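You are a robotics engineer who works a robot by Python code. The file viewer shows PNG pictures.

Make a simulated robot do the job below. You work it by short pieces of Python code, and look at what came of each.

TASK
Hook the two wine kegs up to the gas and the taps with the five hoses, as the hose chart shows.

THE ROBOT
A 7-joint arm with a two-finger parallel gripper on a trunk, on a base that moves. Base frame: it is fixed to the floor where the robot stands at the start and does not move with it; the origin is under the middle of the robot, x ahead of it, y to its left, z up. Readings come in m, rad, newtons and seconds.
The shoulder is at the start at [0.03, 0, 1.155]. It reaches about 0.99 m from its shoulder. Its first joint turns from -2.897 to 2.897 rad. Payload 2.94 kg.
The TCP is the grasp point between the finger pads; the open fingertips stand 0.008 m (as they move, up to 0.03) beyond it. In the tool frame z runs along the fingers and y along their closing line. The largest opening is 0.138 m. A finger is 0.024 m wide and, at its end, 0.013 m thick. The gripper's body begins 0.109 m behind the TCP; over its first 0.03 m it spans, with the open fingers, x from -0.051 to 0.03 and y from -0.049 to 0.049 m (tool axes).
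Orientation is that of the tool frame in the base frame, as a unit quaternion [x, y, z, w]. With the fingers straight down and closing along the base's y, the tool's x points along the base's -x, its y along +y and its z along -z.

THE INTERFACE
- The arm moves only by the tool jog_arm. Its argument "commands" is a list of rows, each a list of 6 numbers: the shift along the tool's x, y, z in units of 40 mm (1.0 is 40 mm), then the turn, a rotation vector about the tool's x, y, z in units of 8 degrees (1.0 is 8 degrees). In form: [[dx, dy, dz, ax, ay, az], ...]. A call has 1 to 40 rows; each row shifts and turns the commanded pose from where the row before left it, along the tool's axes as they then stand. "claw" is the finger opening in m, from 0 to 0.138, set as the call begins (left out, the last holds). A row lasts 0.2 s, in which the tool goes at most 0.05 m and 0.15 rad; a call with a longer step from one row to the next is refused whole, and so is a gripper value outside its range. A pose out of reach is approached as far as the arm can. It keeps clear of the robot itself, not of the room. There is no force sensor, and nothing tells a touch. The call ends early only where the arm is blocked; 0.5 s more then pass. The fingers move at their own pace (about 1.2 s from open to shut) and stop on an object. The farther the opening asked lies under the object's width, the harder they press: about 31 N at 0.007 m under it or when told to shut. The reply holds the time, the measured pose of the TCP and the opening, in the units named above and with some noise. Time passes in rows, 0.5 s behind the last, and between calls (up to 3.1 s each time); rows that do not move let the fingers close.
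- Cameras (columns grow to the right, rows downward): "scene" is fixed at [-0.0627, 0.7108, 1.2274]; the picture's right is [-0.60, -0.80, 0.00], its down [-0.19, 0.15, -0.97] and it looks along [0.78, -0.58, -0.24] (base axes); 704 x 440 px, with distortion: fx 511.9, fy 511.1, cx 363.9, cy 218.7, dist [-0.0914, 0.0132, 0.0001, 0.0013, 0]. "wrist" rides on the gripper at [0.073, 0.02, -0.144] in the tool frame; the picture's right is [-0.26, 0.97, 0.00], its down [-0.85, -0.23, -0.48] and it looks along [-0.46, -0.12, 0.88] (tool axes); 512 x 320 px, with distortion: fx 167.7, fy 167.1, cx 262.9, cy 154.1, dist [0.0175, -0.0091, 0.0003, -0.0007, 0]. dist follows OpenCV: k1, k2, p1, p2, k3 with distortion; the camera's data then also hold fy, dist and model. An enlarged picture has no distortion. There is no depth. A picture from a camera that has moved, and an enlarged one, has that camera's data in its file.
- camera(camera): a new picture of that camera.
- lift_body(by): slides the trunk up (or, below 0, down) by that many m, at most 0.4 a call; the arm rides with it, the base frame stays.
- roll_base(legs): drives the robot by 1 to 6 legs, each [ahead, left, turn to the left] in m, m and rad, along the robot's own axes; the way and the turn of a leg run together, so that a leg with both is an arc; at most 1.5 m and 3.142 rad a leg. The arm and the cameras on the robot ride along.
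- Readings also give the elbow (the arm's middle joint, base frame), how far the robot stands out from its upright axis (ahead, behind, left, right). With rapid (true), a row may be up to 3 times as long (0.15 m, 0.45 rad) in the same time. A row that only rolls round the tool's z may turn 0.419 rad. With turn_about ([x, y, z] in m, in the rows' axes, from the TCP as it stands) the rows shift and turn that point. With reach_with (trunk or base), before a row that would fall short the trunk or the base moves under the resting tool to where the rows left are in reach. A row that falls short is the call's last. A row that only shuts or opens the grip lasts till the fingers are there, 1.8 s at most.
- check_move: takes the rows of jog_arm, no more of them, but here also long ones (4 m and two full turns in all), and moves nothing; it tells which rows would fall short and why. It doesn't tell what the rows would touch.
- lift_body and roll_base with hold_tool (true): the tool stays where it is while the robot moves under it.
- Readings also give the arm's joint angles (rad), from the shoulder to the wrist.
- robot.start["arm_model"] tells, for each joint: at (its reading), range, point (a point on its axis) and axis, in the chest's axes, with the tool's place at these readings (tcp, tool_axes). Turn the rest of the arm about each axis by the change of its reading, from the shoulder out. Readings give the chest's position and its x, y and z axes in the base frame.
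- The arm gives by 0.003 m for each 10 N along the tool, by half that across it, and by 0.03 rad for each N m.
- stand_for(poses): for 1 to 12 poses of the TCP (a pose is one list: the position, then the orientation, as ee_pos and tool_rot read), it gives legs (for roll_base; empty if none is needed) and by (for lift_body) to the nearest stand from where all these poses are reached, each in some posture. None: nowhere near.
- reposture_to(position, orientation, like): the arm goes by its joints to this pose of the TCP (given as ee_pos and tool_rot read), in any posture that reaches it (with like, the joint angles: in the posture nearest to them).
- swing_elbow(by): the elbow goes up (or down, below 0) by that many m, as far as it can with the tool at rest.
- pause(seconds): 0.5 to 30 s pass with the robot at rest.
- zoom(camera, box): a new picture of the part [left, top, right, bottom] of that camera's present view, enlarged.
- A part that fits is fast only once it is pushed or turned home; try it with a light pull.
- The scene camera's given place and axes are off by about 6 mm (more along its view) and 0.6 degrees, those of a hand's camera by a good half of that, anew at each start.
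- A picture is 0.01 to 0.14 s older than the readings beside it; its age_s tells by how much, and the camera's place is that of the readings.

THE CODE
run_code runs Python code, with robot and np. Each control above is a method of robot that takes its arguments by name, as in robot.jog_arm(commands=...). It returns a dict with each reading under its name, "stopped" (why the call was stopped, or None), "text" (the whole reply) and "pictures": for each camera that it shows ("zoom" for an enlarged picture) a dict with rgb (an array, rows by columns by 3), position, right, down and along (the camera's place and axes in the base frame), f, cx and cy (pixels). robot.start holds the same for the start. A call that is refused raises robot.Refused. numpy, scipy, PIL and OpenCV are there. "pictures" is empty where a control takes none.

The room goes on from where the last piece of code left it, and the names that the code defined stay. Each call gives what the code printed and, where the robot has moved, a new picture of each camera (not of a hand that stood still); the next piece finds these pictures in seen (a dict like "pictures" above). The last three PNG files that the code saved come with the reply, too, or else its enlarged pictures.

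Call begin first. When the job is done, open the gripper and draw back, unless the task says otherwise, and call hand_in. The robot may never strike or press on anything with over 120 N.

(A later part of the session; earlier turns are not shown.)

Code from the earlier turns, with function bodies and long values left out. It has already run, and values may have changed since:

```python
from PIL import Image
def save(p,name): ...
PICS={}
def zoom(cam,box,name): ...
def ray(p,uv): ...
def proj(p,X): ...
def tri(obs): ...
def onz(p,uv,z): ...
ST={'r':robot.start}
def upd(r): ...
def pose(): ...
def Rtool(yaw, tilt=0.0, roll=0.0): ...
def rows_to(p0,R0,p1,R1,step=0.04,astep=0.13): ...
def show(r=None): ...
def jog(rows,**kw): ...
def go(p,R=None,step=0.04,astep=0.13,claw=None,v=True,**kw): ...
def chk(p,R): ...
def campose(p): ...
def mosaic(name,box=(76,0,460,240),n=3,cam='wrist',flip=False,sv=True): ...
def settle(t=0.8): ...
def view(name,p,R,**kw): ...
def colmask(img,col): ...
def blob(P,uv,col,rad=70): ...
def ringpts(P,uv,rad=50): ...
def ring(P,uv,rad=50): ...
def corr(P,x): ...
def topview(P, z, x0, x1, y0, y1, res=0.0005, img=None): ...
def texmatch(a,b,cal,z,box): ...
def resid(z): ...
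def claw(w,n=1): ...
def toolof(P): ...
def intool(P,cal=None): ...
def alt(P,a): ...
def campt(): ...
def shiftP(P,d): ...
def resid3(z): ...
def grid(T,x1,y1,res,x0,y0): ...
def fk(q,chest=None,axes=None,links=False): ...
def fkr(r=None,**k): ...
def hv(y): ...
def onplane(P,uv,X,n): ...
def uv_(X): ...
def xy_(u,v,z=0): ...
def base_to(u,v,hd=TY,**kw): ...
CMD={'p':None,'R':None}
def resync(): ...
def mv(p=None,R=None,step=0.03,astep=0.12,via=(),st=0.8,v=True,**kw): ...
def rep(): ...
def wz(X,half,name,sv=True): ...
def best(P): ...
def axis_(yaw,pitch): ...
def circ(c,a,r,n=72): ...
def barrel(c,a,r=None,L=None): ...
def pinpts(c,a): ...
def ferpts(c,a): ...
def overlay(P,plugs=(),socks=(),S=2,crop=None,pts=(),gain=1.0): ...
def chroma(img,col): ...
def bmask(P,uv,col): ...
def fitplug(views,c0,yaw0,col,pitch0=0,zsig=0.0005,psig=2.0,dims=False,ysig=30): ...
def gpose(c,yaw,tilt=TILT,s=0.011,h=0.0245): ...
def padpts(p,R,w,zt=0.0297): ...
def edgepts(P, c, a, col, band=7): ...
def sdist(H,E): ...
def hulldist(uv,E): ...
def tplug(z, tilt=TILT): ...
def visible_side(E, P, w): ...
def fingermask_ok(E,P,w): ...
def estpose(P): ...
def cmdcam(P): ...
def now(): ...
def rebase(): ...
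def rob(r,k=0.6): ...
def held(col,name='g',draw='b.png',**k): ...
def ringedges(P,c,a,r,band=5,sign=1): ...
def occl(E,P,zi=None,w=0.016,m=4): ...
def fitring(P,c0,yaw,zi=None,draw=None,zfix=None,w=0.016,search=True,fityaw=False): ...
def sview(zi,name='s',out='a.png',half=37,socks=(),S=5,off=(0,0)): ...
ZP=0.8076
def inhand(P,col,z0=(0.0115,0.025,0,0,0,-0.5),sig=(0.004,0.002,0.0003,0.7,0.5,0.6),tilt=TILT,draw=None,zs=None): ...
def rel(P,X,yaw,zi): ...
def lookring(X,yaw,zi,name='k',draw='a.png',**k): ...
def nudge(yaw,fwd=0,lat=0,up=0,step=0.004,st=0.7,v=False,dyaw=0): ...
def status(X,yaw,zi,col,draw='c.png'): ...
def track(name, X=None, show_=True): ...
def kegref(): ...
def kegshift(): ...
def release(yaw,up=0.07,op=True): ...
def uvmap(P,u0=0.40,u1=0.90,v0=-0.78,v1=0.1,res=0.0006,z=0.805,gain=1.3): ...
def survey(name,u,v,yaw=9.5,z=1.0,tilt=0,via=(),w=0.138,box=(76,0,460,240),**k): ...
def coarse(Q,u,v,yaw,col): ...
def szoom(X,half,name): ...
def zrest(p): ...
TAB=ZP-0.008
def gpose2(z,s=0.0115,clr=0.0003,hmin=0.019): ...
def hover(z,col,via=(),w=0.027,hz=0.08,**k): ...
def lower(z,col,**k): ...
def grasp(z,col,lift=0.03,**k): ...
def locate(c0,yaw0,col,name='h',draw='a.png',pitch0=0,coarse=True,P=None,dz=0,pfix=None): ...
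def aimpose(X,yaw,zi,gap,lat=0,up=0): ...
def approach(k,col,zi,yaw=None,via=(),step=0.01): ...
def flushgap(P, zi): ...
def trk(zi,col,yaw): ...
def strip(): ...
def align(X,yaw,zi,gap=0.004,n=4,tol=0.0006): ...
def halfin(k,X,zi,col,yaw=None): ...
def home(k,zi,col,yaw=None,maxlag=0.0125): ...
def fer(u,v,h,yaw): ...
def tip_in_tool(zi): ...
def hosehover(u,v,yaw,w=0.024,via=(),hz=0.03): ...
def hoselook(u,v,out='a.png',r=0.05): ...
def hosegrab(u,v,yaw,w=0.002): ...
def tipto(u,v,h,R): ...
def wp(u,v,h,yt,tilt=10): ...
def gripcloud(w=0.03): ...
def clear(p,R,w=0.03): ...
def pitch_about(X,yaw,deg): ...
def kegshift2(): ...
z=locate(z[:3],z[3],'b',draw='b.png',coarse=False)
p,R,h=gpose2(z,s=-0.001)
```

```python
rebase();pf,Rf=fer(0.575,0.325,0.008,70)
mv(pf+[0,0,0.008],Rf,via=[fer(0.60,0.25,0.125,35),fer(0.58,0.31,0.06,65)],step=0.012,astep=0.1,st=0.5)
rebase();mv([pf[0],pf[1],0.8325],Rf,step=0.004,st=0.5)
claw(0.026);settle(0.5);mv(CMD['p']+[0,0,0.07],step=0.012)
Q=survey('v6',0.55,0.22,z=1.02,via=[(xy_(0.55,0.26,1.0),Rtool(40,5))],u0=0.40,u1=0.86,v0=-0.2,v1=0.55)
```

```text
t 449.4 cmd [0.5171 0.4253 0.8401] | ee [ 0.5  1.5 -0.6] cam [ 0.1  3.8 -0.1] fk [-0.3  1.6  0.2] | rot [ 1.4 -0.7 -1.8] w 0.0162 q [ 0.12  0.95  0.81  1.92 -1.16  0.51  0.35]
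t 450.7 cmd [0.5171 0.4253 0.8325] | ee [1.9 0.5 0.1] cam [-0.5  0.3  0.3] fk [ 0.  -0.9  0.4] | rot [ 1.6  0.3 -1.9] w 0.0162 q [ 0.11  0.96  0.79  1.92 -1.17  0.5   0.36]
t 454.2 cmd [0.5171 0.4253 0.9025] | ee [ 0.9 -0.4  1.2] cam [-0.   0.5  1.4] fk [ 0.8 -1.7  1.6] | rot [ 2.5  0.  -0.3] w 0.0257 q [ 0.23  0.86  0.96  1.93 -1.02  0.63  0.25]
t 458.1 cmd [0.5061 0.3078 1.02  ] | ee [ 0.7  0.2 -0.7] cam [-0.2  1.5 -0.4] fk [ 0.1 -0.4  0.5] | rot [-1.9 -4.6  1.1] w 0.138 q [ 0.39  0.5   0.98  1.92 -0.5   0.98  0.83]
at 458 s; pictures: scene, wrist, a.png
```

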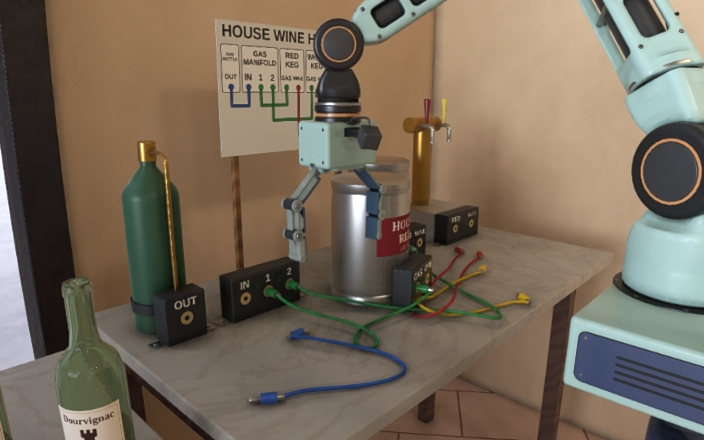

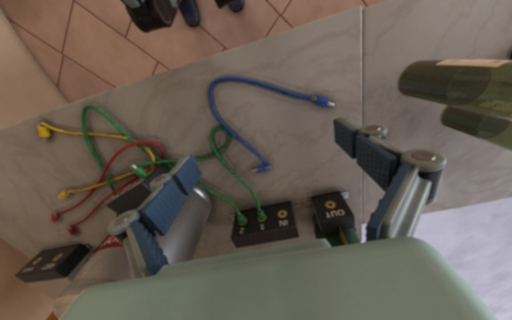

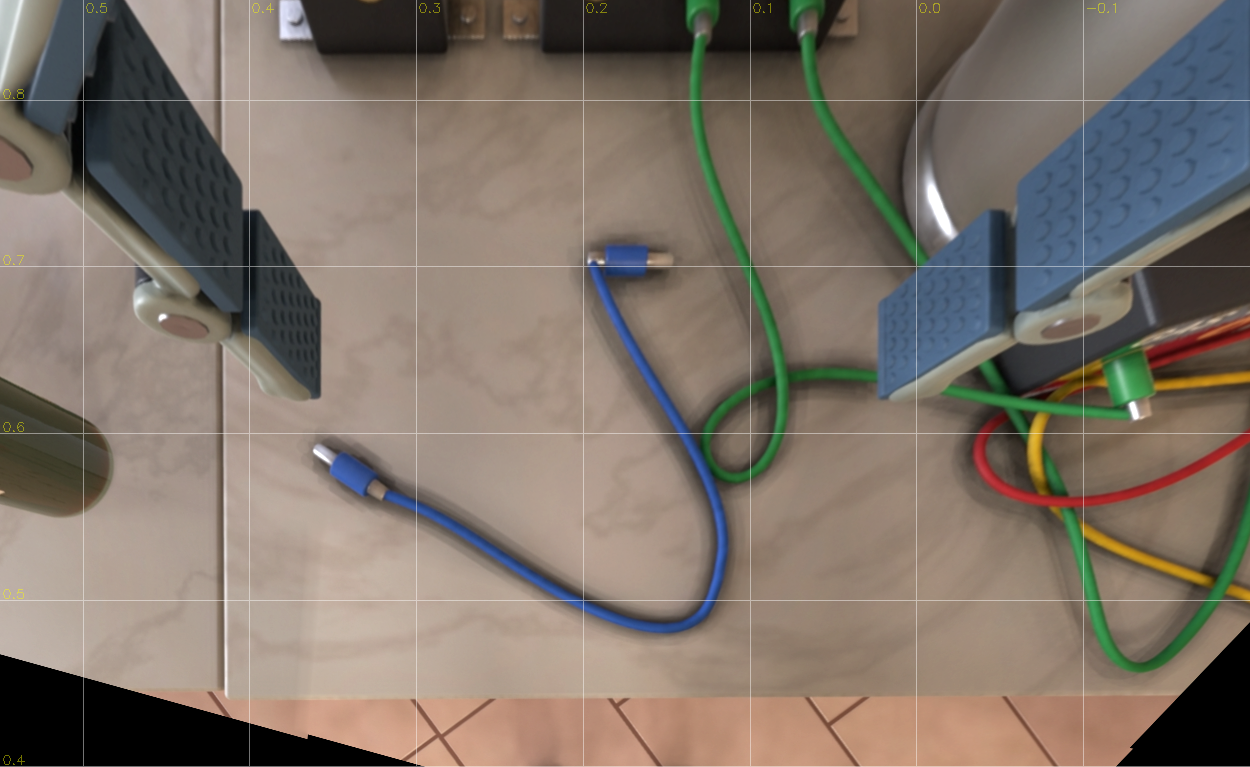

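```python
z=np.r_[xy_(0.7035,0.174,ZP),-81,0]
p,R,h=gpose2(z);print(clear(p,R))
z=hover(z,'b',via=[(xy_(0.65,0.2,0.98),Rtool(-40,5))],w=0.024)
p,R,h=gpose2(z,s=-0.001);rebase();mv(p+[0,0,0.03],R,st=0);mv(p+[0,0,0.008],R,step=0.008)
z=locate(z[:3],z[3],'b',draw='b.png',coarse=False)
Qh=hoselook(0.70,0.17,out='c.png')
```

```text
[0.154, 0.43, 0.113]
t 463.4 cmd [0.6633 0.2991 0.8667] | ee [-0.4  0.   1.5] cam [-3.3 -0.6  0.2] fk [ 0.1 -1.5  1. ] | rot [-3.3  3.2  2.9] w 0.0243 q [-0.15  0.98  0.34  1.35 -0.61  1.04  2.3 ]
plug [  0.664    0.2892   0.8076 -81.1394   0.0003] uv [0.7026 0.1757 0.8076] free pitch 5.6 bias -0.70 n 156 med 0.27
t 465.6 cmd [0.6641 0.2882 0.8397] | ee [-0.2  0.4 -0.7] cam [-2.3  1.6 -0.2] fk [-0.1  0.3 -0.5] | rot [-1.3  1.1 -4.3] w 0.0243 q [-0.15  1.02  0.31  1.35 -0.62  0.99  2.31]
plug [  0.6633   0.2902   0.8076 -80.4557   0.0007] uv [0.7021 0.1768 0.8076] free pitch 4.1 bias -0.95 n 177 med 0.33
tip centre [0.7019 0.1677 0.8105]
at 466 s; pictures: scene, wrist, a.png, b.png, c.png
```

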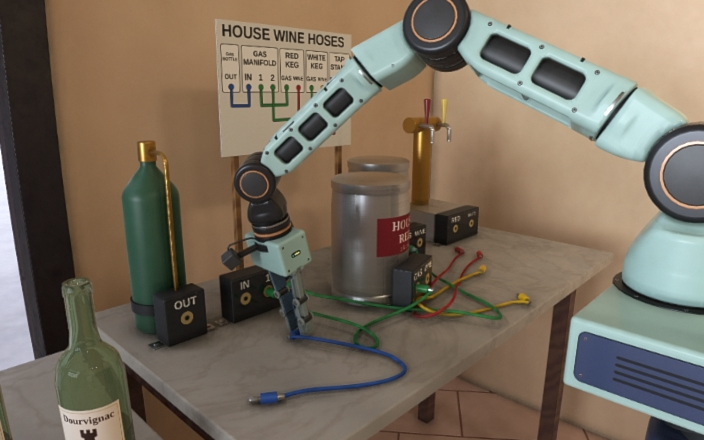

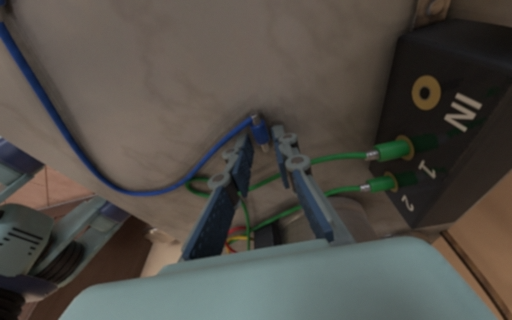

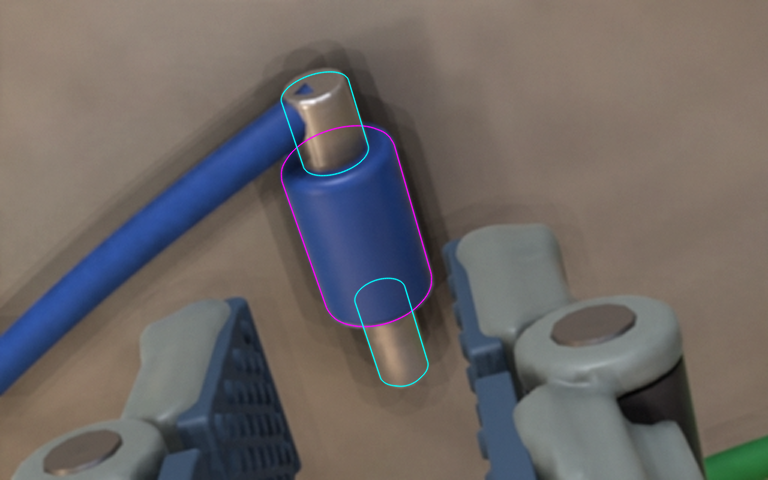

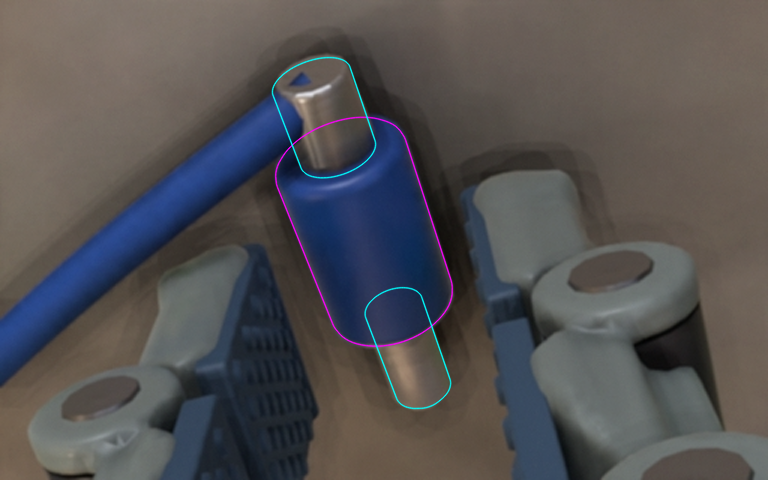

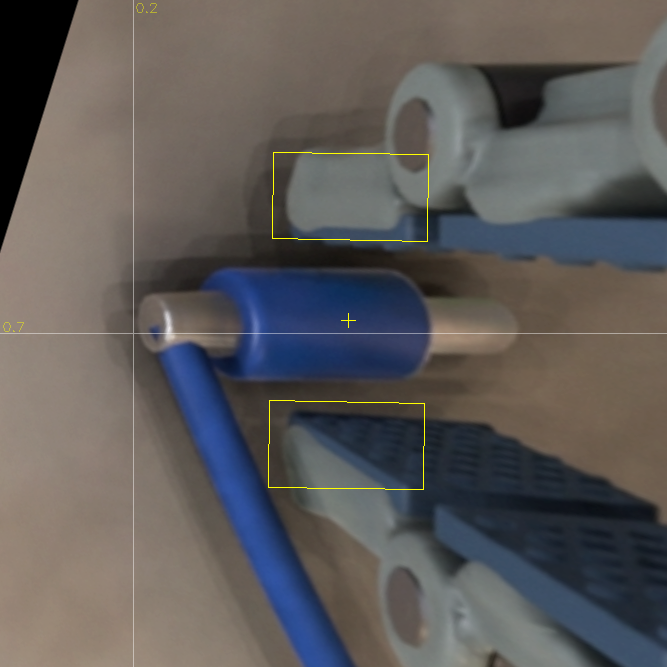

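```python
p,R,h=gpose2(z,s=-0.001);rebase();mv(p,R,step=0.004,st=0.5);claw(0.005);settle(0.5);print('w',ST['r']['gripper_width'])
def fer2(u,v,h,yaw,s=-0.001): return xy_(u,v,TAB+h)+(0.022-s)*hv(yaw)+[0,0,0.0243],Rtool(yaw,15)
mv(*fer2(0.712,0.208,0.014,20),via=[fer2(0.702,0.198,0.018,-80),fer2(0.705,0.202,0.018,-30)],step=0.01,astep=0.1,st=0.5)
rebase();mv(*fer2(0.712,0.208,0.0085,20),step=0.004,st=0.5)
claw(0.027);settle(0.5)
z=np.r_[xy_(0.712,0.208,ZP)+0.022*hv(20),20,0]
p,R,h=gpose2(z);mv(p+[0,0,0.03],R,via=[(CMD['p']+[0,0,0.02],None)],step=0.01)
z=locate(z[:3],z[3],'b')
z=lower(z,'b')
```

```text
t 466.8 cmd [0.6635 0.2892 0.8317] | ee [ 0.2 -0.2  1.5] cam [-0.3 -0.6  0.2] fk [ 0.9 -1.9  1. ] | rot [ 0.6  0.9 -4.4] w 0.0243 q [-0.15  1.03  0.3   1.35 -0.63  0.98  2.3 ]
w 0.016
t 473.1 cmd [0.6895 0.3305 0.8379] | ee [1.4 0.2 0.8] cam [0.  0.8 0.8] fk [ 0.8 -0.8  0.9] | rot [ 2.8 -5.6  2.5] w 0.016 q [ 0.17  1.01  0.65  1.6  -1.06  0.62  0.84]
t 474.5 cmd [0.6895 0.3305 0.8324] | ee [ 1.5 -0.2 -0.3] cam [ 0.5 -0.3  0.8] fk [ 0.1 -1.3  0.6] | rot [-1.1  1.2 -0.8] w 0.016 q [ 0.16  1.02  0.65  1.58 -1.05  0.62  0.83]
t 477.5 cmd [0.6778 0.3263 0.8617] | ee [ 1.7 -2.  -1.8] cam [ 0.7  0.4 -1.7] fk [ 0.  -1.3 -1.4] | rot [1.1 1.7 2. ] w 0.0269 q [ 0.19  0.95  0.68  1.65 -1.02  0.63  0.83]
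plug [ 0.6877  0.3295  0.8076 19.8504  0.0004] uv [0.7326 0.2115 0.8076] free pitch 4.8 bias -0.37 n 165 med 0.27
t 479.8 cmd [0.6769 0.3256 0.8387] | ee [-0.2  1.9 -0.6] cam [-0.9  2.3  0.5] fk [-0.6  1.   1.1] | rot [-0.8  0.8  3.7] w 0.0269 q [ 0.16  0.98  0.64  1.65 -1.05  0.59  0.86]
plug [ 0.6871  0.3297  0.8087 21.1986  5.9917] uv [0.7321 0.2118 0.8087] free pitch 6.1 bias -1.20 n 175 med 0.31
at 480 s; pictures: scene, wrist, a.png, b.png
```

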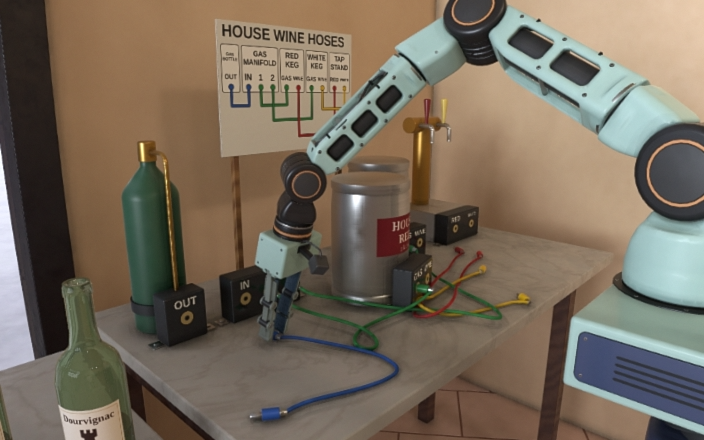

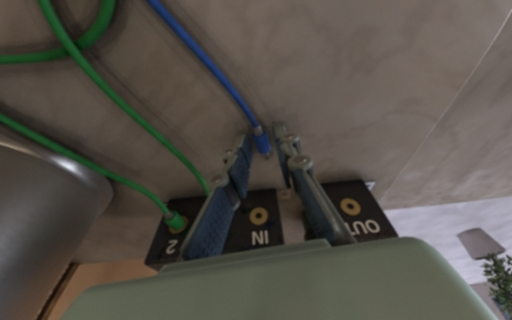

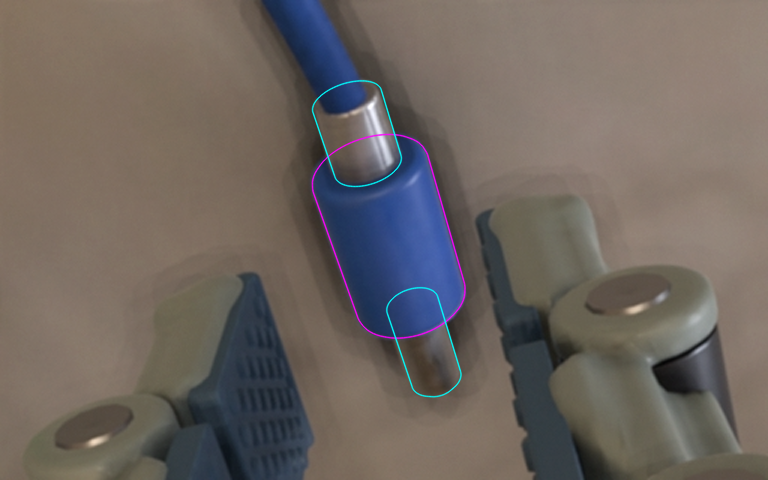

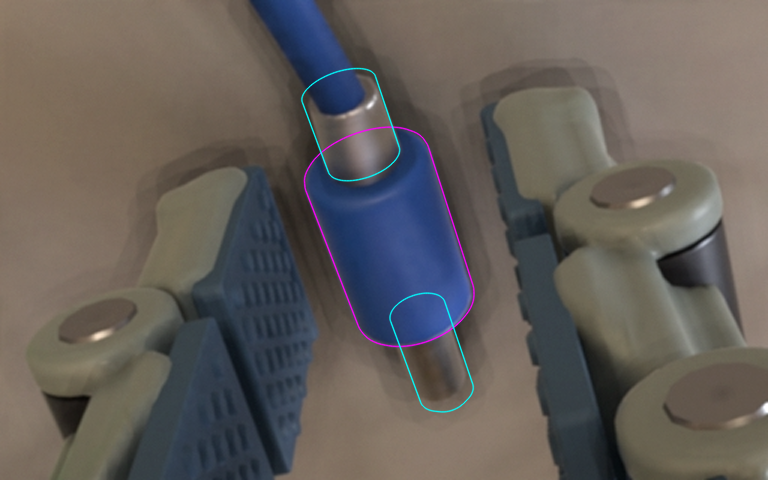

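```python
z=locate(z[:3],z[3],'b',P=PICS['h'],coarse=False,pfix=0,draw=None)
zi=grasp(z,'b')
rebase();zi,X=approach('IN','b',zi)
Image.open('b.png').save('d.png')
r=halfin('IN',X,zi,'b')
```

```text
plug [ 0.6882  0.3299  0.8076 20.6318  0.0006] uv [0.7332 0.2118 0.8076] free pitch 0.0 bias -0.58 n 171 med 0.40
t 481.3 cmd [0.6774 0.3258 0.8317] | ee [ 0.5 -0.9 -0.2] cam [0.5 0.4 0.2] fk [-0.1 -1.5  0.5] | rot [-1.7 -3.9 -4. ] w 0.0269 q [ 0.16  0.99  0.62  1.64 -1.06  0.58  0.86]
expected s,h,y [11.6 24.3  1. ]
width 0.0163
t 484.3 cmd [0.6774 0.3258 0.8617] | ee [-0.8 -0.2  0.2] cam [-0.2  0.4 -0.5] fk [ 1.6 -1.6  0.7] | rot [-3.1 -2.7 -3.9] w 0.0163 q [ 0.19  0.94  0.68  1.66 -1.03  0.63  0.83]
in hand s,h,y mm [10.93 24.06  0.33] pitch,yaw,bias [ 0.07  0.54 -0.32] n 90 med 0.40
t 486.7 cmd [0.7166 0.3322 0.8705] | ee [ 0.7 -0.1  0.4] cam [-0.8  1.3  0.6] fk [ 1.1 -0.8  0. ] | rot [2.2 1.2 2. ] w 0.0163 q [ 0.13  0.99  0.65  1.48 -0.96  0.73  0.91]
in hand s,h,y mm [10.71 23.74  0.41] pitch,yaw,bias [ 0.15  0.58 -0.24] n 93 med 0.56
ring [0.7849 0.3316 0.8475] uv [0.8288 0.1975 0.8475] bias -0.13 yaw 10.2 n 71 120 med 0.24
   gap 28.5 lat 11.8 up -0.4 mm; yaw 0.1 pitch 0.1
ring [0.7867 0.3316 0.846 ] uv [0.8306 0.1972 0.846 ] bias -0.17 yaw 9.5 n 72 120 med 0.25
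   gap 30.3 lat 12.2 up 1.0 mm; yaw 0.1 pitch 0.1
align gap,lat,up [5.8 0.4 0. ] ring [0.8302 0.1975 0.8459]
gap 11.3 (24) slip -0.2 lag fwd 1.3 lat -0.1 up 1.4 rot [ 0.3   0.04 -0.07] w 0.0162
at 491 s; pictures: scene, wrist, d.png, c.png, b.png
```

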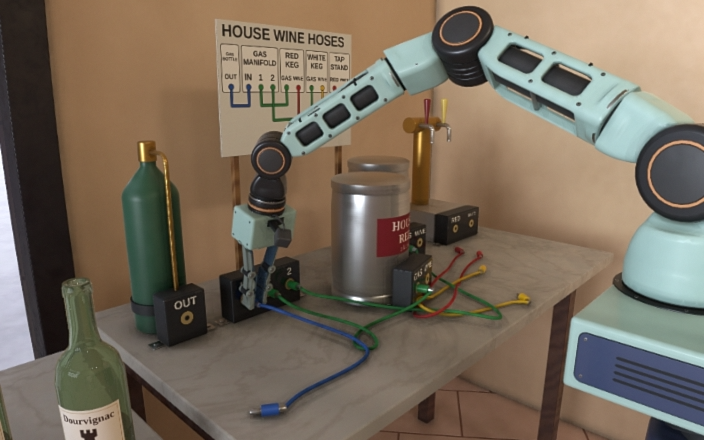

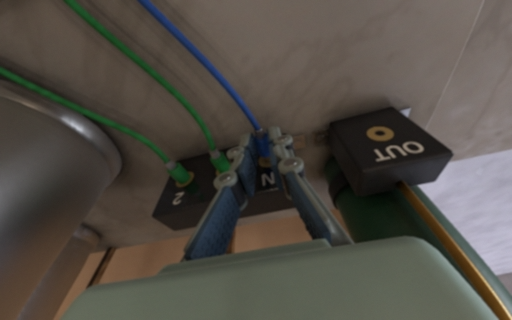

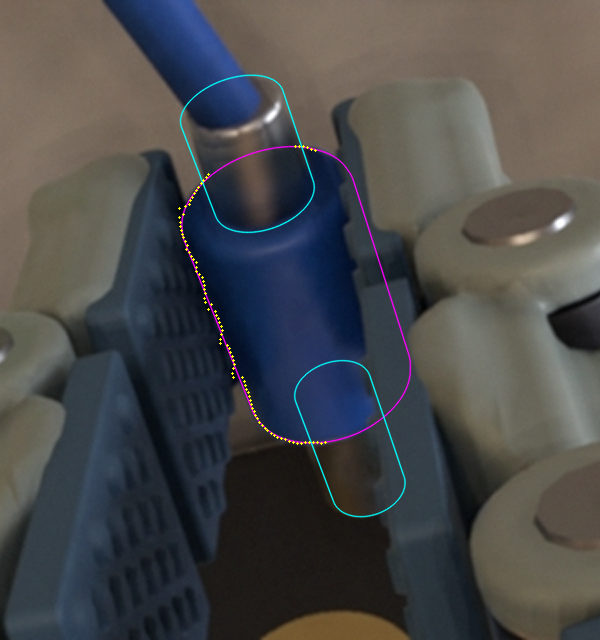

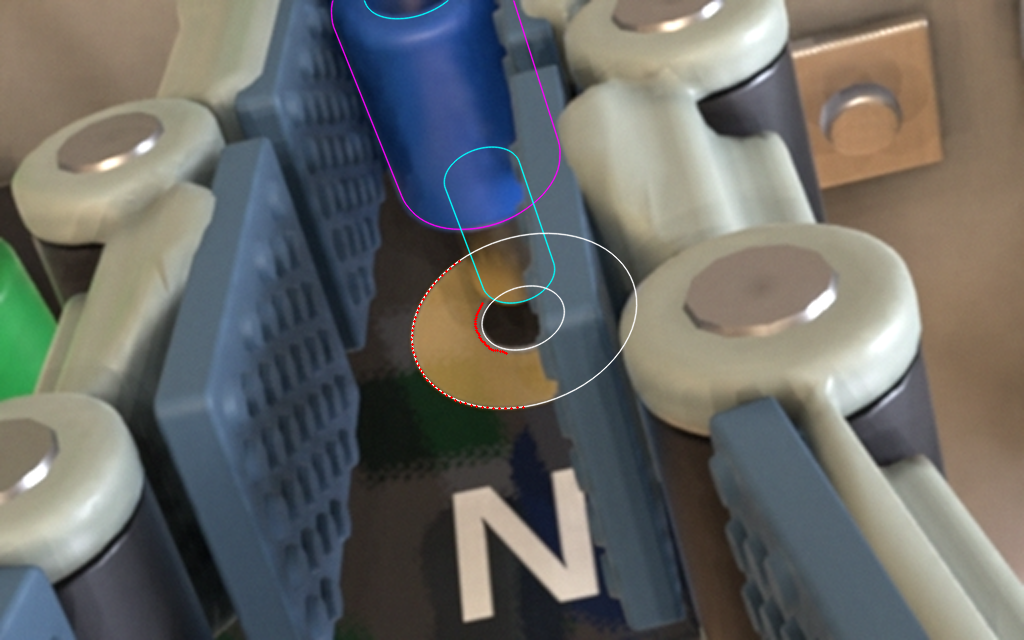

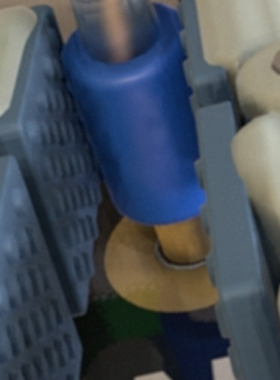

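```python
ok=home('IN',zi,'b');Image.open('b.png').save('d.png')
if ok:
    release(9.5)
    Q=survey('v7',0.53,0.25,z=1.02,via=[(xy_(0.66,0.22,1.0),Rtool(9.5,5))],u0=0.40,u1=0.86,v0=-0.2,v1=0.55)
```

```text
gap 11.3 (26) slip -0.2 lag fwd 1.3 lat -0.1 up 1.4 rot [ 0.3   0.04 -0.07] w 0.0162
gap 5.4 (28) slip -0.2 lag fwd 3.5 lat -0.3 up 1.2 rot [ 0.32  0.38 -0.13] w 0.0162
gap 4.5 (28) slip -0.2 lag fwd 5.6 lat -0.6 up 1.5 rot [ 0.27  0.64 -0.19] w 0.0162
gap 3.4 (27) slip -0.2 lag fwd 7.1 lat -0.8 up 0.8 rot [ 0.33  0.67 -0.16] w 0.0162
gap -0.1 (29) slip -0.5 lag fwd 5.2 lat -0.4 up 0.4 rot [ 0.33  0.48 -0.13] w 0.0162
gap -0.2 (25) slip -0.5 lag fwd 6.0 lat -0.8 up 0.0 rot [ 0.31  0.52 -0.18] w 0.0162
gap 0.1 (26) slip -0.5 lag fwd -1.8 lat -0.5 up 1.1 rot [ 0.12 -0.21 -0.19] w 0.0154
gap 0.0 (29) slip -0.5 lag fwd 1.6 lat 0.2 up 1.9 rot [ 0.18  0.05 -0.21] w 0.0161
HOME
t 503.1 cmd [0.7369 0.3229 0.9402] | ee [-0.9  0.7  0.2] cam [-2.   0.6  0.5] fk [-0.8  0.2 -0. ] | rot [-4.8 -1.   2.8] w 0.0289 q [ 0.19  0.93  0.74  1.4  -0.89  0.88  0.79]
t 507.3 cmd [0.4815 0.334  1.02  ] | ee [-0.1 -0.4 -1.4] cam [-0.9  0.5 -1.9] fk [ 0.1 -0.9 -1.9] | rot [-0.  -2.9  0.5] w 0.1378 q [ 0.34  0.5   1.03  1.95 -0.52  0.98  0.93]
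at 507 s; pictures: scene, wrist, b.png, d.png, a.png
```

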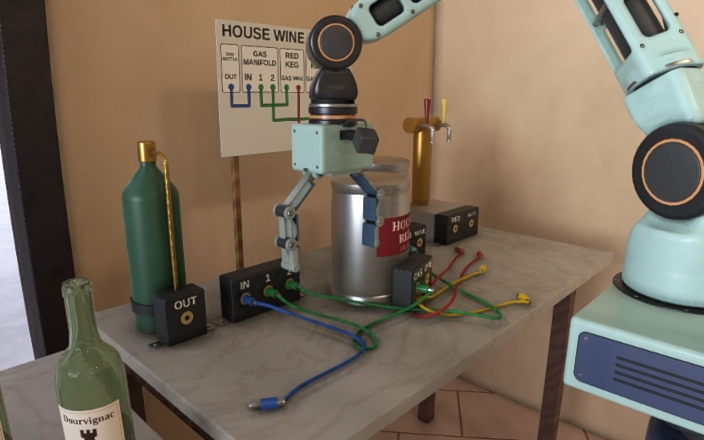

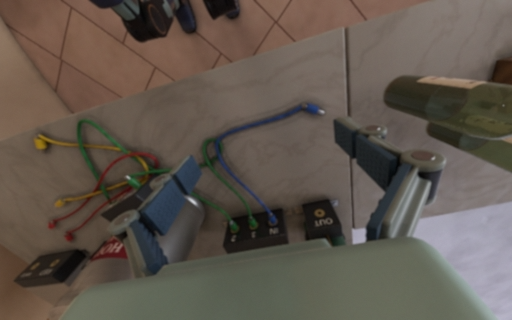

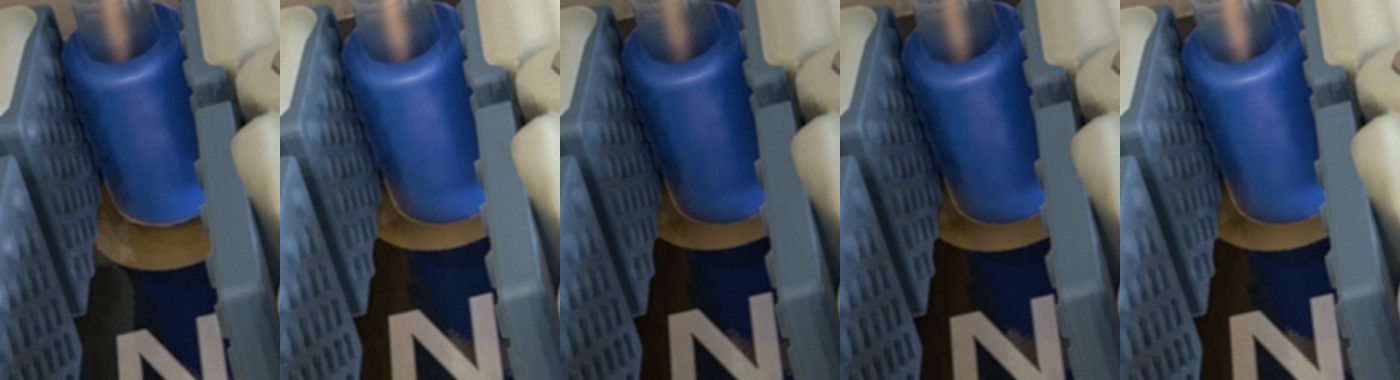

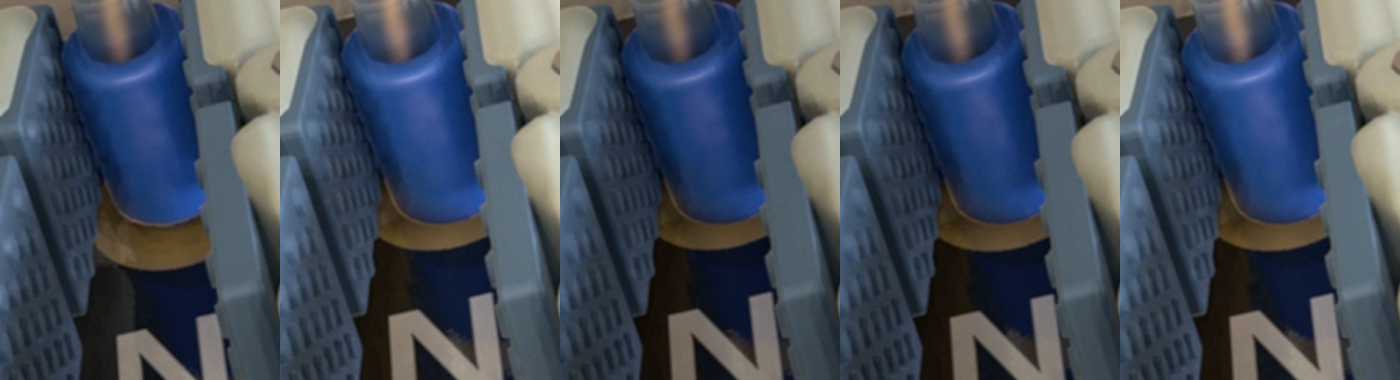

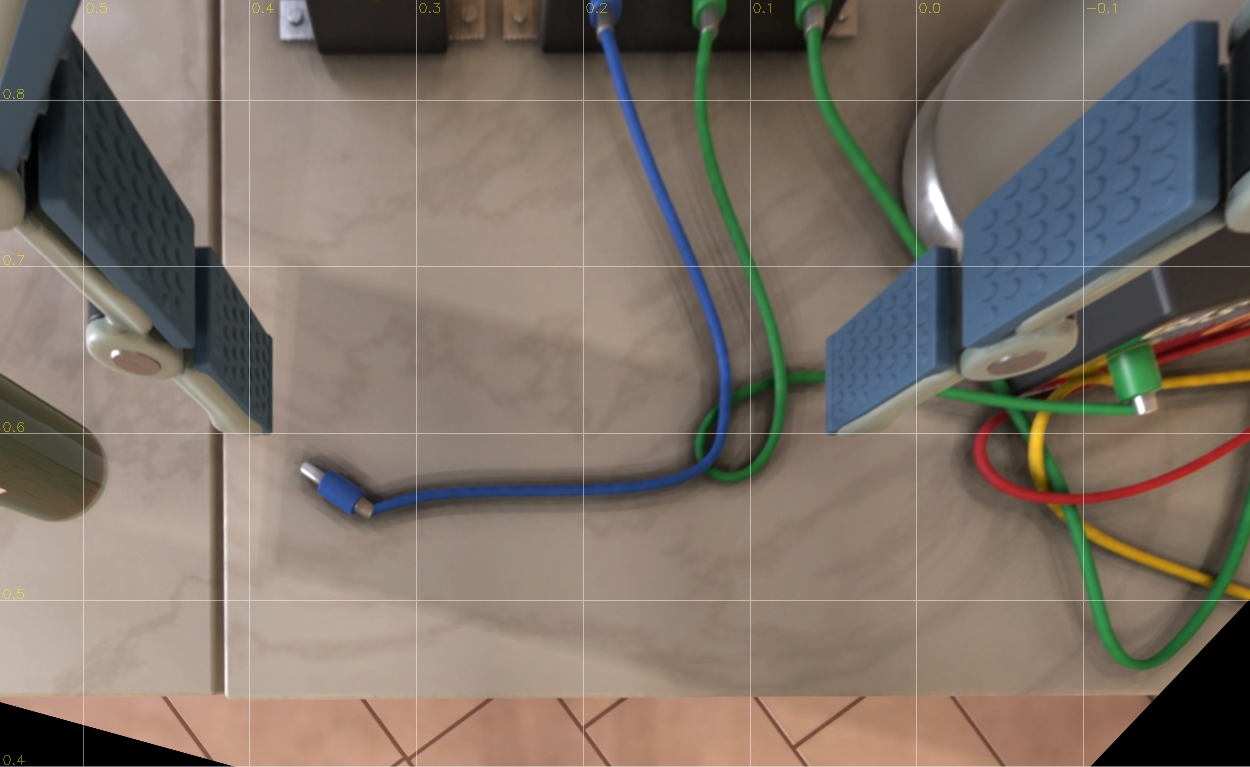

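```python
z=np.r_[xy_(0.565,0.345,ZP),63.5,0]
z=hover(z,'b',via=[(xy_(0.54,0.30,0.98),Rtool(45,10))],pfix=0)
z=lower(z,'b',pfix=0)
```

```text
t 511.4 cmd [0.4952 0.4232 0.8667] | ee [-1.6 -0.1 -0.8] cam [-1.   1.1 -1.6] fk [-0.1  0.1 -0.9] | rot [-1.   0.  -3.7] w 0.0274 q [ 0.11  0.85  0.83  2.01 -1.18  0.51  0.56]
plug [ 0.4996  0.4332  0.8076 66.1591  0.0004] uv [0.5643 0.3448 0.8076] free pitch 0.0 bias -0.64 n 158 med 0.37
t 513.7 cmd [0.495  0.4227 0.8387] | ee [ 0.  -0.3  1.5] cam [ 0.2  0.4 -1.4] fk [ 1.6 -0.6 -0.3] | rot [-2.6 -1.2  5.2] w 0.0274 q [ 0.09  0.91  0.79  2.   -1.26  0.48  0.56]
plug [ 0.4998  0.4336  0.8076 65.8625  0.0007] uv [0.5645 0.3452 0.8076] free pitch 0.0 bias -0.47 n 171 med 0.31
at 514 s; pictures: scene, wrist, a.png, b.png
```

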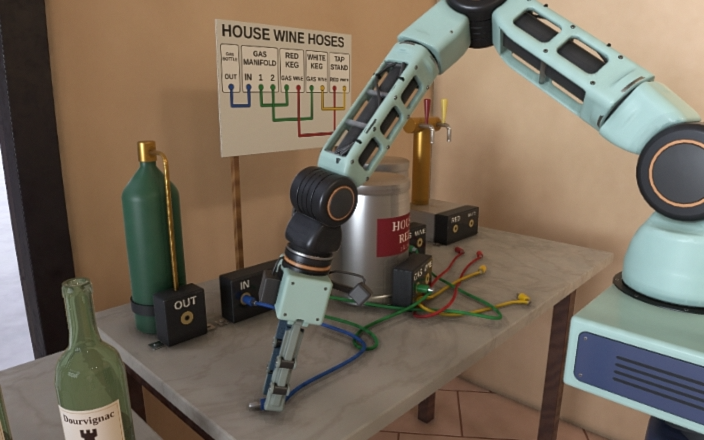

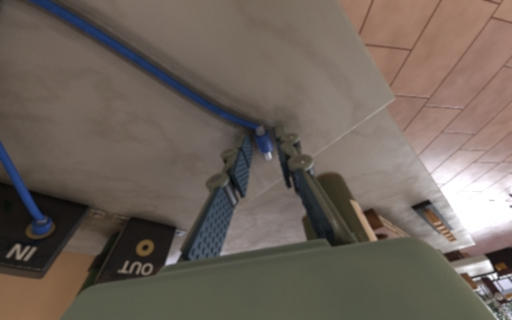

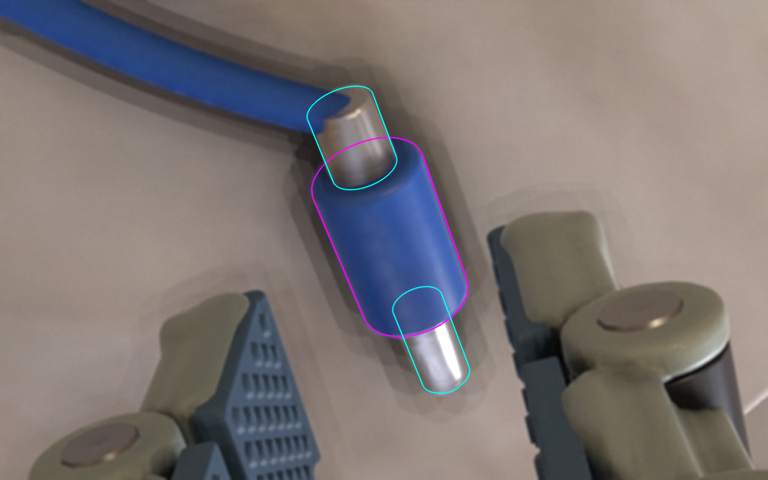

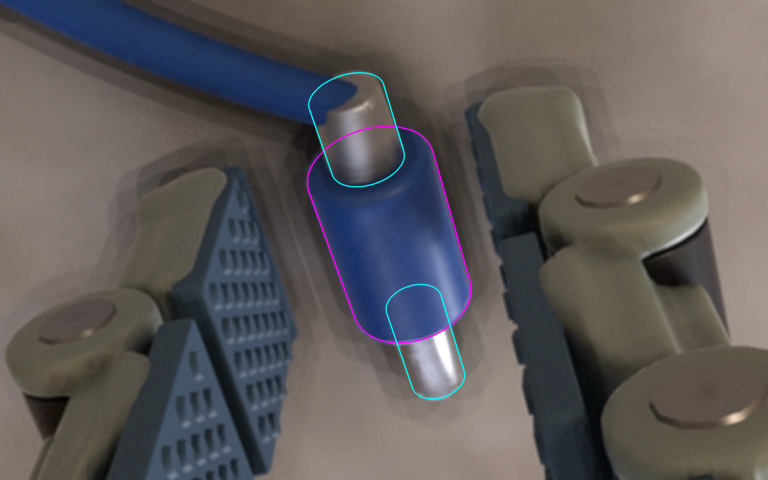

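```python
zi=grasp(z,'b')
rebase();zi,X=approach('OUT','b',zi,via=[fer(0.64,0.33,0.045,25)])
Image.open('b.png').save('d.png')
r=halfin('OUT',X,zi,'b')
```

```text
t 514.9 cmd [0.4951 0.4231 0.8317] | ee [-0.9 -0.2  0.4] cam [-0.7  0.1  0.3] fk [ 1.2 -0.9 -0.4] | rot [-1. -2. -1.] w 0.0272 q [ 0.08  0.92  0.77  2.   -1.28  0.46  0.59]
expected s,h,y [11.8 24.   0.4]
width 0.0161
t 518.0 cmd [0.4951 0.4231 0.8617] | ee [-0.7  0.5 -0. ] cam [-1.8  0.5  0.1] fk [ 0.4 -0.2  0.2] | rot [5.1 4.3 1.1] w 0.0161 q [ 0.13  0.87  0.85  2.   -1.18  0.51  0.5 ]
in hand s,h,y mm [11.25 23.89  0.2 ] pitch,yaw,bias [ 0.02  0.22 -0.35] n 89 med 0.52
t 523.6 cmd [0.6952 0.4551 0.8702] | ee [-0.8 -0.4  0.3] cam [-0.3  0.7  0.5] fk [-1.2  0.9  0.4] | rot [-4.6 -4.4 -2.5] w 0.0161 q [-0.13  1.09  0.65  1.25 -0.95  0.87  1.02]
in hand s,h,y mm [10.9  23.38  0.37] pitch,yaw,bias [ 0.1   0.55 -0.22] n 93 med 0.56
ring [0.7625 0.4558 0.8472] uv [0.8273 0.3237 0.8472] bias -0.12 yaw 10.2 n 79 120 med 0.20
   gap 28.8 lat 11.0 up 0.2 mm; yaw -0.1 pitch 0.2
ring [0.764  0.4557 0.846 ] uv [0.8287 0.3234 0.846 ] bias -0.14 yaw 9.5 n 80 120 med 0.29
   gap 30.3 lat 11.3 up 1.3 mm; yaw -0.1 pitch 0.2
align gap,lat,up [ 5.8 -0.2  0.1] ring [0.8295 0.3225 0.8456]
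gap 11.6 (24) slip -0.2 lag fwd 0.4 lat 0.8 up 1.7 rot [-0.23  0.21  0.25] w 0.0161
at 528 s; pictures: scene, wrist, d.png, c.png, b.png
```

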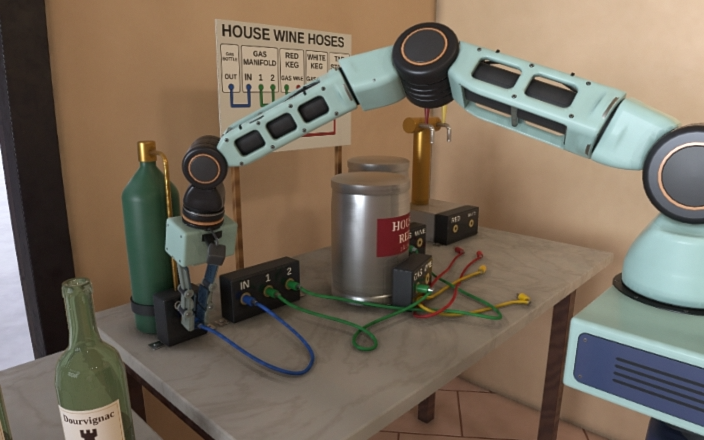

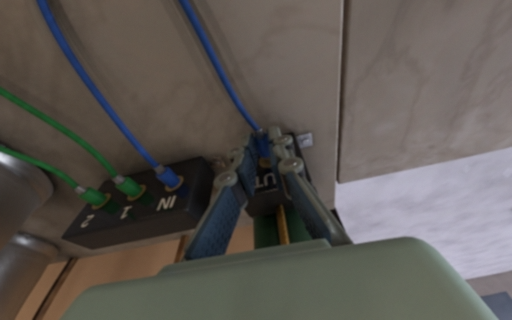

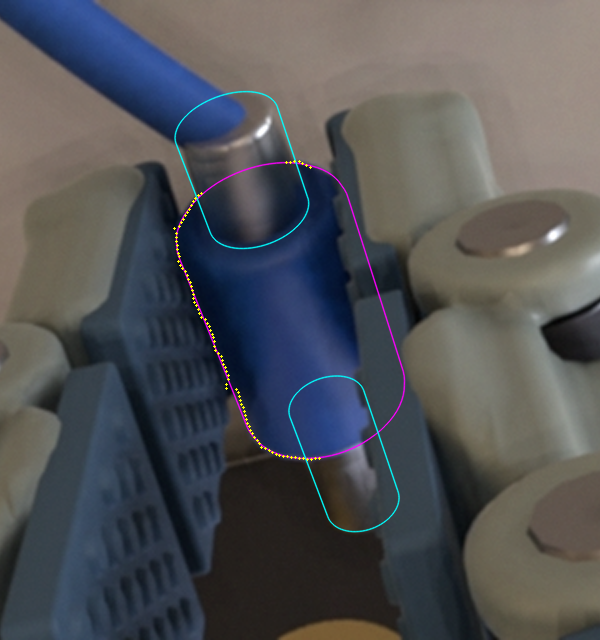

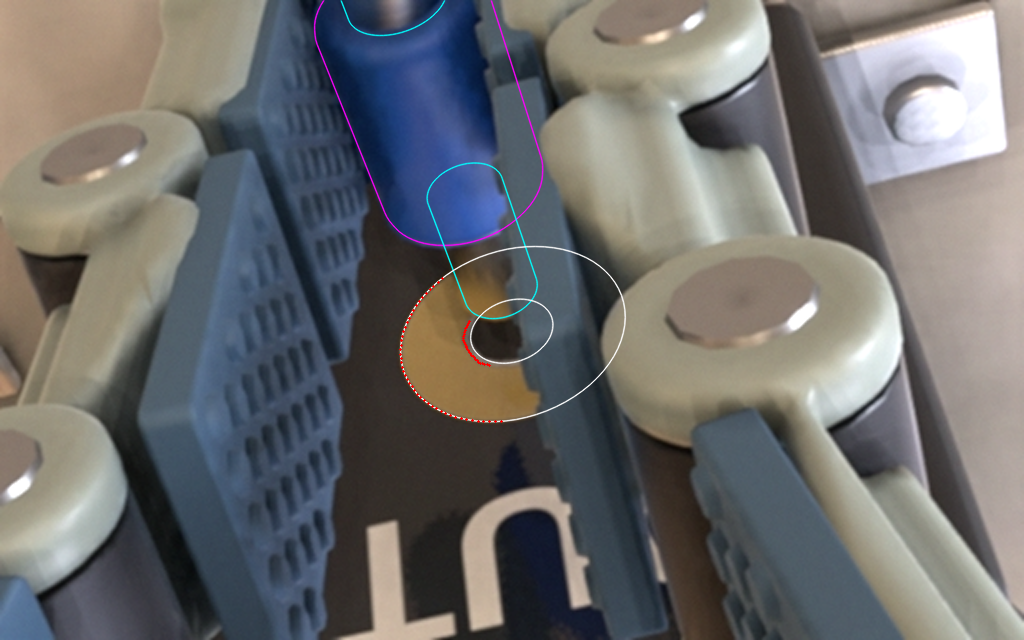

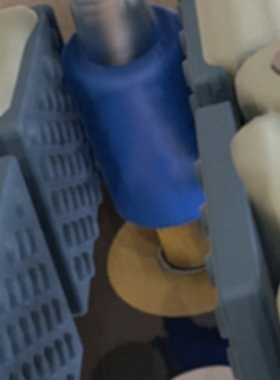

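```python
ok=home('OUT',zi,'b')
if ok:
    release(9.5)
    mv(xy_(0.52,0.05,1.15),Rtool(9.5,0),via=[(xy_(0.66,0.27,1.03),Rtool(9.5,8))])
    r=base_to(0.12,-0.33);settle(1.0);rebase();print(uv_(CMD['p']),ST['r']['joint angles'],uv_(ST['r']['elbow']))
    Q=survey('v8',0.55,-0.33,z=1.05,u0=0.38,u1=0.88,v0=-0.78,v1=0.1)
```

```text
gap 11.6 (22) slip -0.2 lag fwd 0.4 lat 0.8 up 1.7 rot [-0.23  0.21  0.25] w 0.0161
gap 5.9 (29) slip -0.2 lag fwd 2.6 lat 0.8 up 1.6 rot [-0.19  0.41  0.34] w 0.0161
gap 4.8 (27) slip -0.2 lag fwd 5.0 lat 1.3 up 1.3 rot [-0.21  0.56  0.27] w 0.0161
gap 3.5 (27) slip -0.3 lag fwd 6.3 lat 0.8 up 0.6 rot [-0.11  0.85  0.3 ] w 0.0161
gap -0.1 (25) slip -0.5 lag fwd 4.3 lat 1.2 up 0.9 rot [-0.19  0.71  0.24] w 0.0161
gap -0.2 (26) slip -0.5 lag fwd 5.3 lat 1.4 up 0.8 rot [-0.13  0.78  0.23] w 0.0161
gap 0.1 (27) slip -0.4 lag fwd -1.8 lat 0.7 up 0.9 rot [-0.34 -0.03  0.25] w 0.0161
gap -0.1 (25) slip -0.4 lag fwd 0.7 lat 0.7 up 1.3 rot [-0.2   0.24  0.3 ] w 0.0161
HOME
t 540.5 cmd [0.7146 0.4475 0.9398] | ee [ 1.4 -0.4 -0.1] cam [ 1.1 -1.8 -0.3] fk [ 1.6 -1.7 -0.1] | rot [ 2.8  2.8 -5.6] w 0.0286 q [-0.08  1.03  0.71  1.17 -0.87  0.99  0.9 ]
t 544.9 cmd [0.5046 0.1351 1.15  ] | ee [ 1.4  0.1 -2.6] cam [-0.1  0.3 -1.4] fk [ 1.7 -0.2 -1.6] | rot [ 3.7  2.1 -0.9] w 0.0286 q [ 1.2   0.04  1.23  1.92 -0.04  1.21  0.03]
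None [0.1695, -0.3038, 0.163] [ 0.117  -0.3276  0.    ]
[ 0.5236 -0.3332  1.1483] [1.201, 0.042, 1.225, 1.923, -0.037, 1.206, 0.031] [ 0.1839 -0.346   1.5178]
t 552.3 cmd [ 0.5969 -0.2347  1.05  ] | ee [-0.7 -2.4 -0.1] cam [-0.9 -1.8 -0.1] fk [-1.   0.1 -0.9] | rot [ 1.8 -2.5  1.1] w 0.1379 q [ 0.91  0.34  1.07  2.02 -0.36  0.99  0.34]
at 552 s; pictures: scene, wrist, b.png, a.png
```

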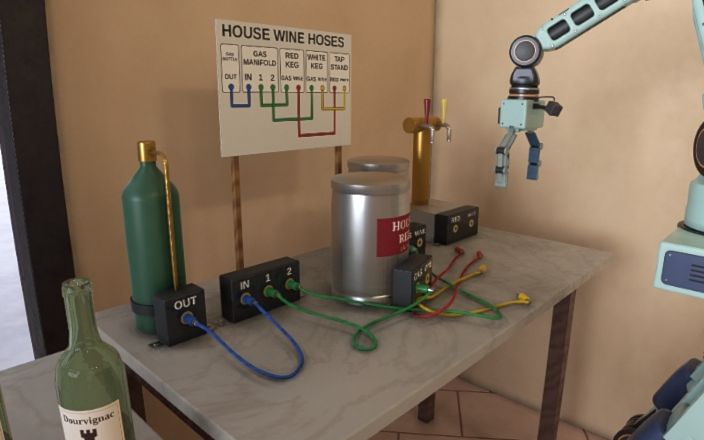

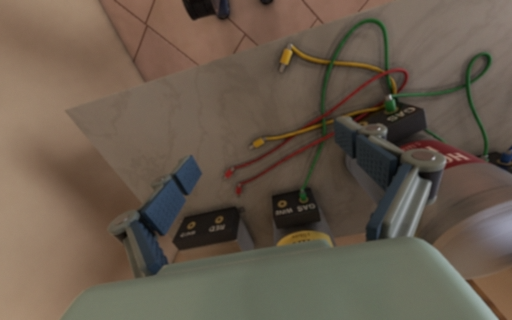

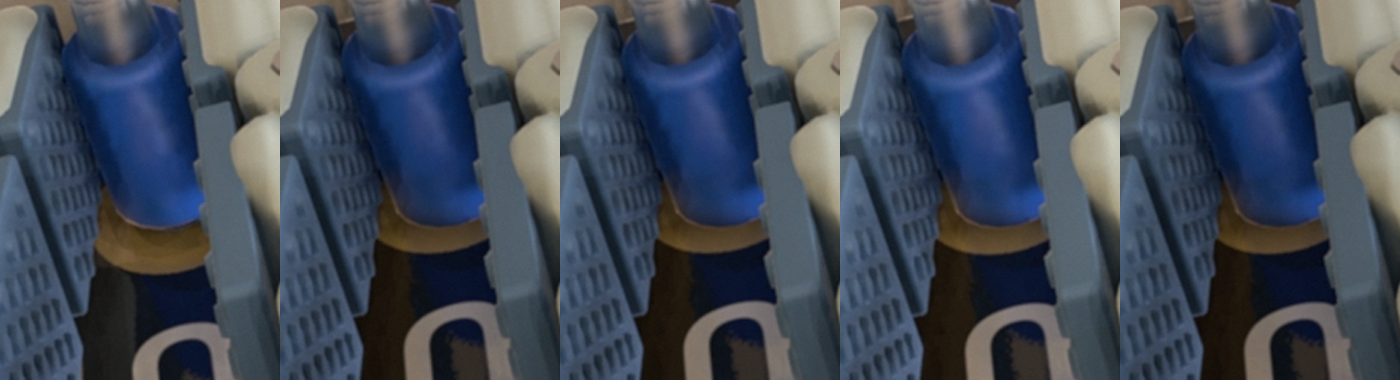

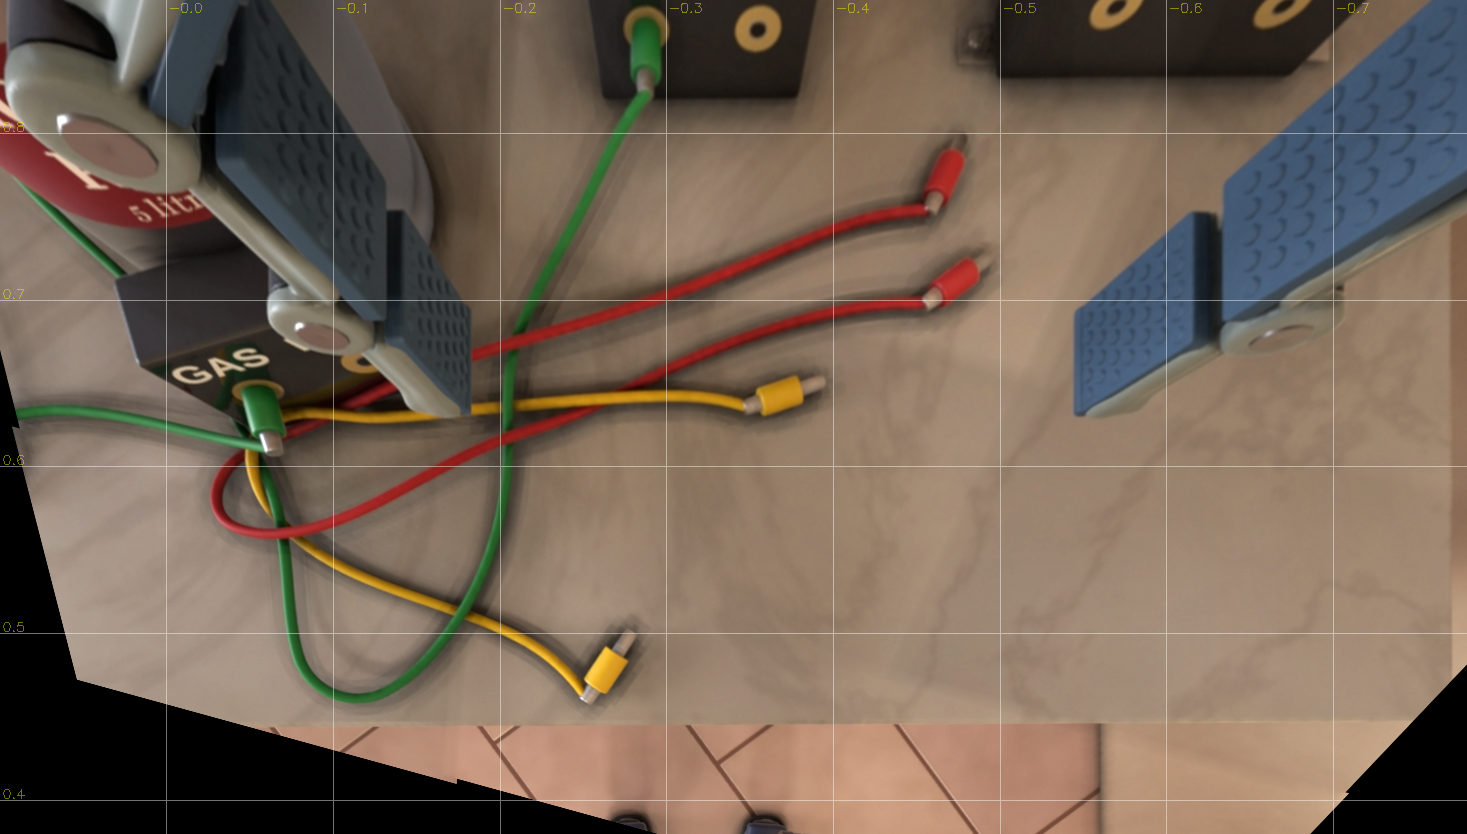

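```python
mv(xy_(0.62,-0.50,1.05),Rtool(9.5,55),st=1.0)
P=robot.zoom(camera='wrist',box=[170,60,370,185])['pictures']['zoom'];P=dict(P,tool=pose(),fk=fkr());PICS['tp']=P;save(P,'a.png')
P=zoom('scene',[385,85,503,159],'tps')
```

```text
t 555.4 cmd [ 0.694  -0.3908  1.05  ] | ee [ 0.1 -1.5  1.6] cam [-1.6  0.3  1. ] fk [-0.7  0.1 -0.1] | rot [0.  1.5 2.7] w 0.1379 q [ 1.67  0.5   1.22  2.44 -0.32 -0.31 -0.37]
at 555 s; pictures: scene, wrist, a.png, tps.png
```

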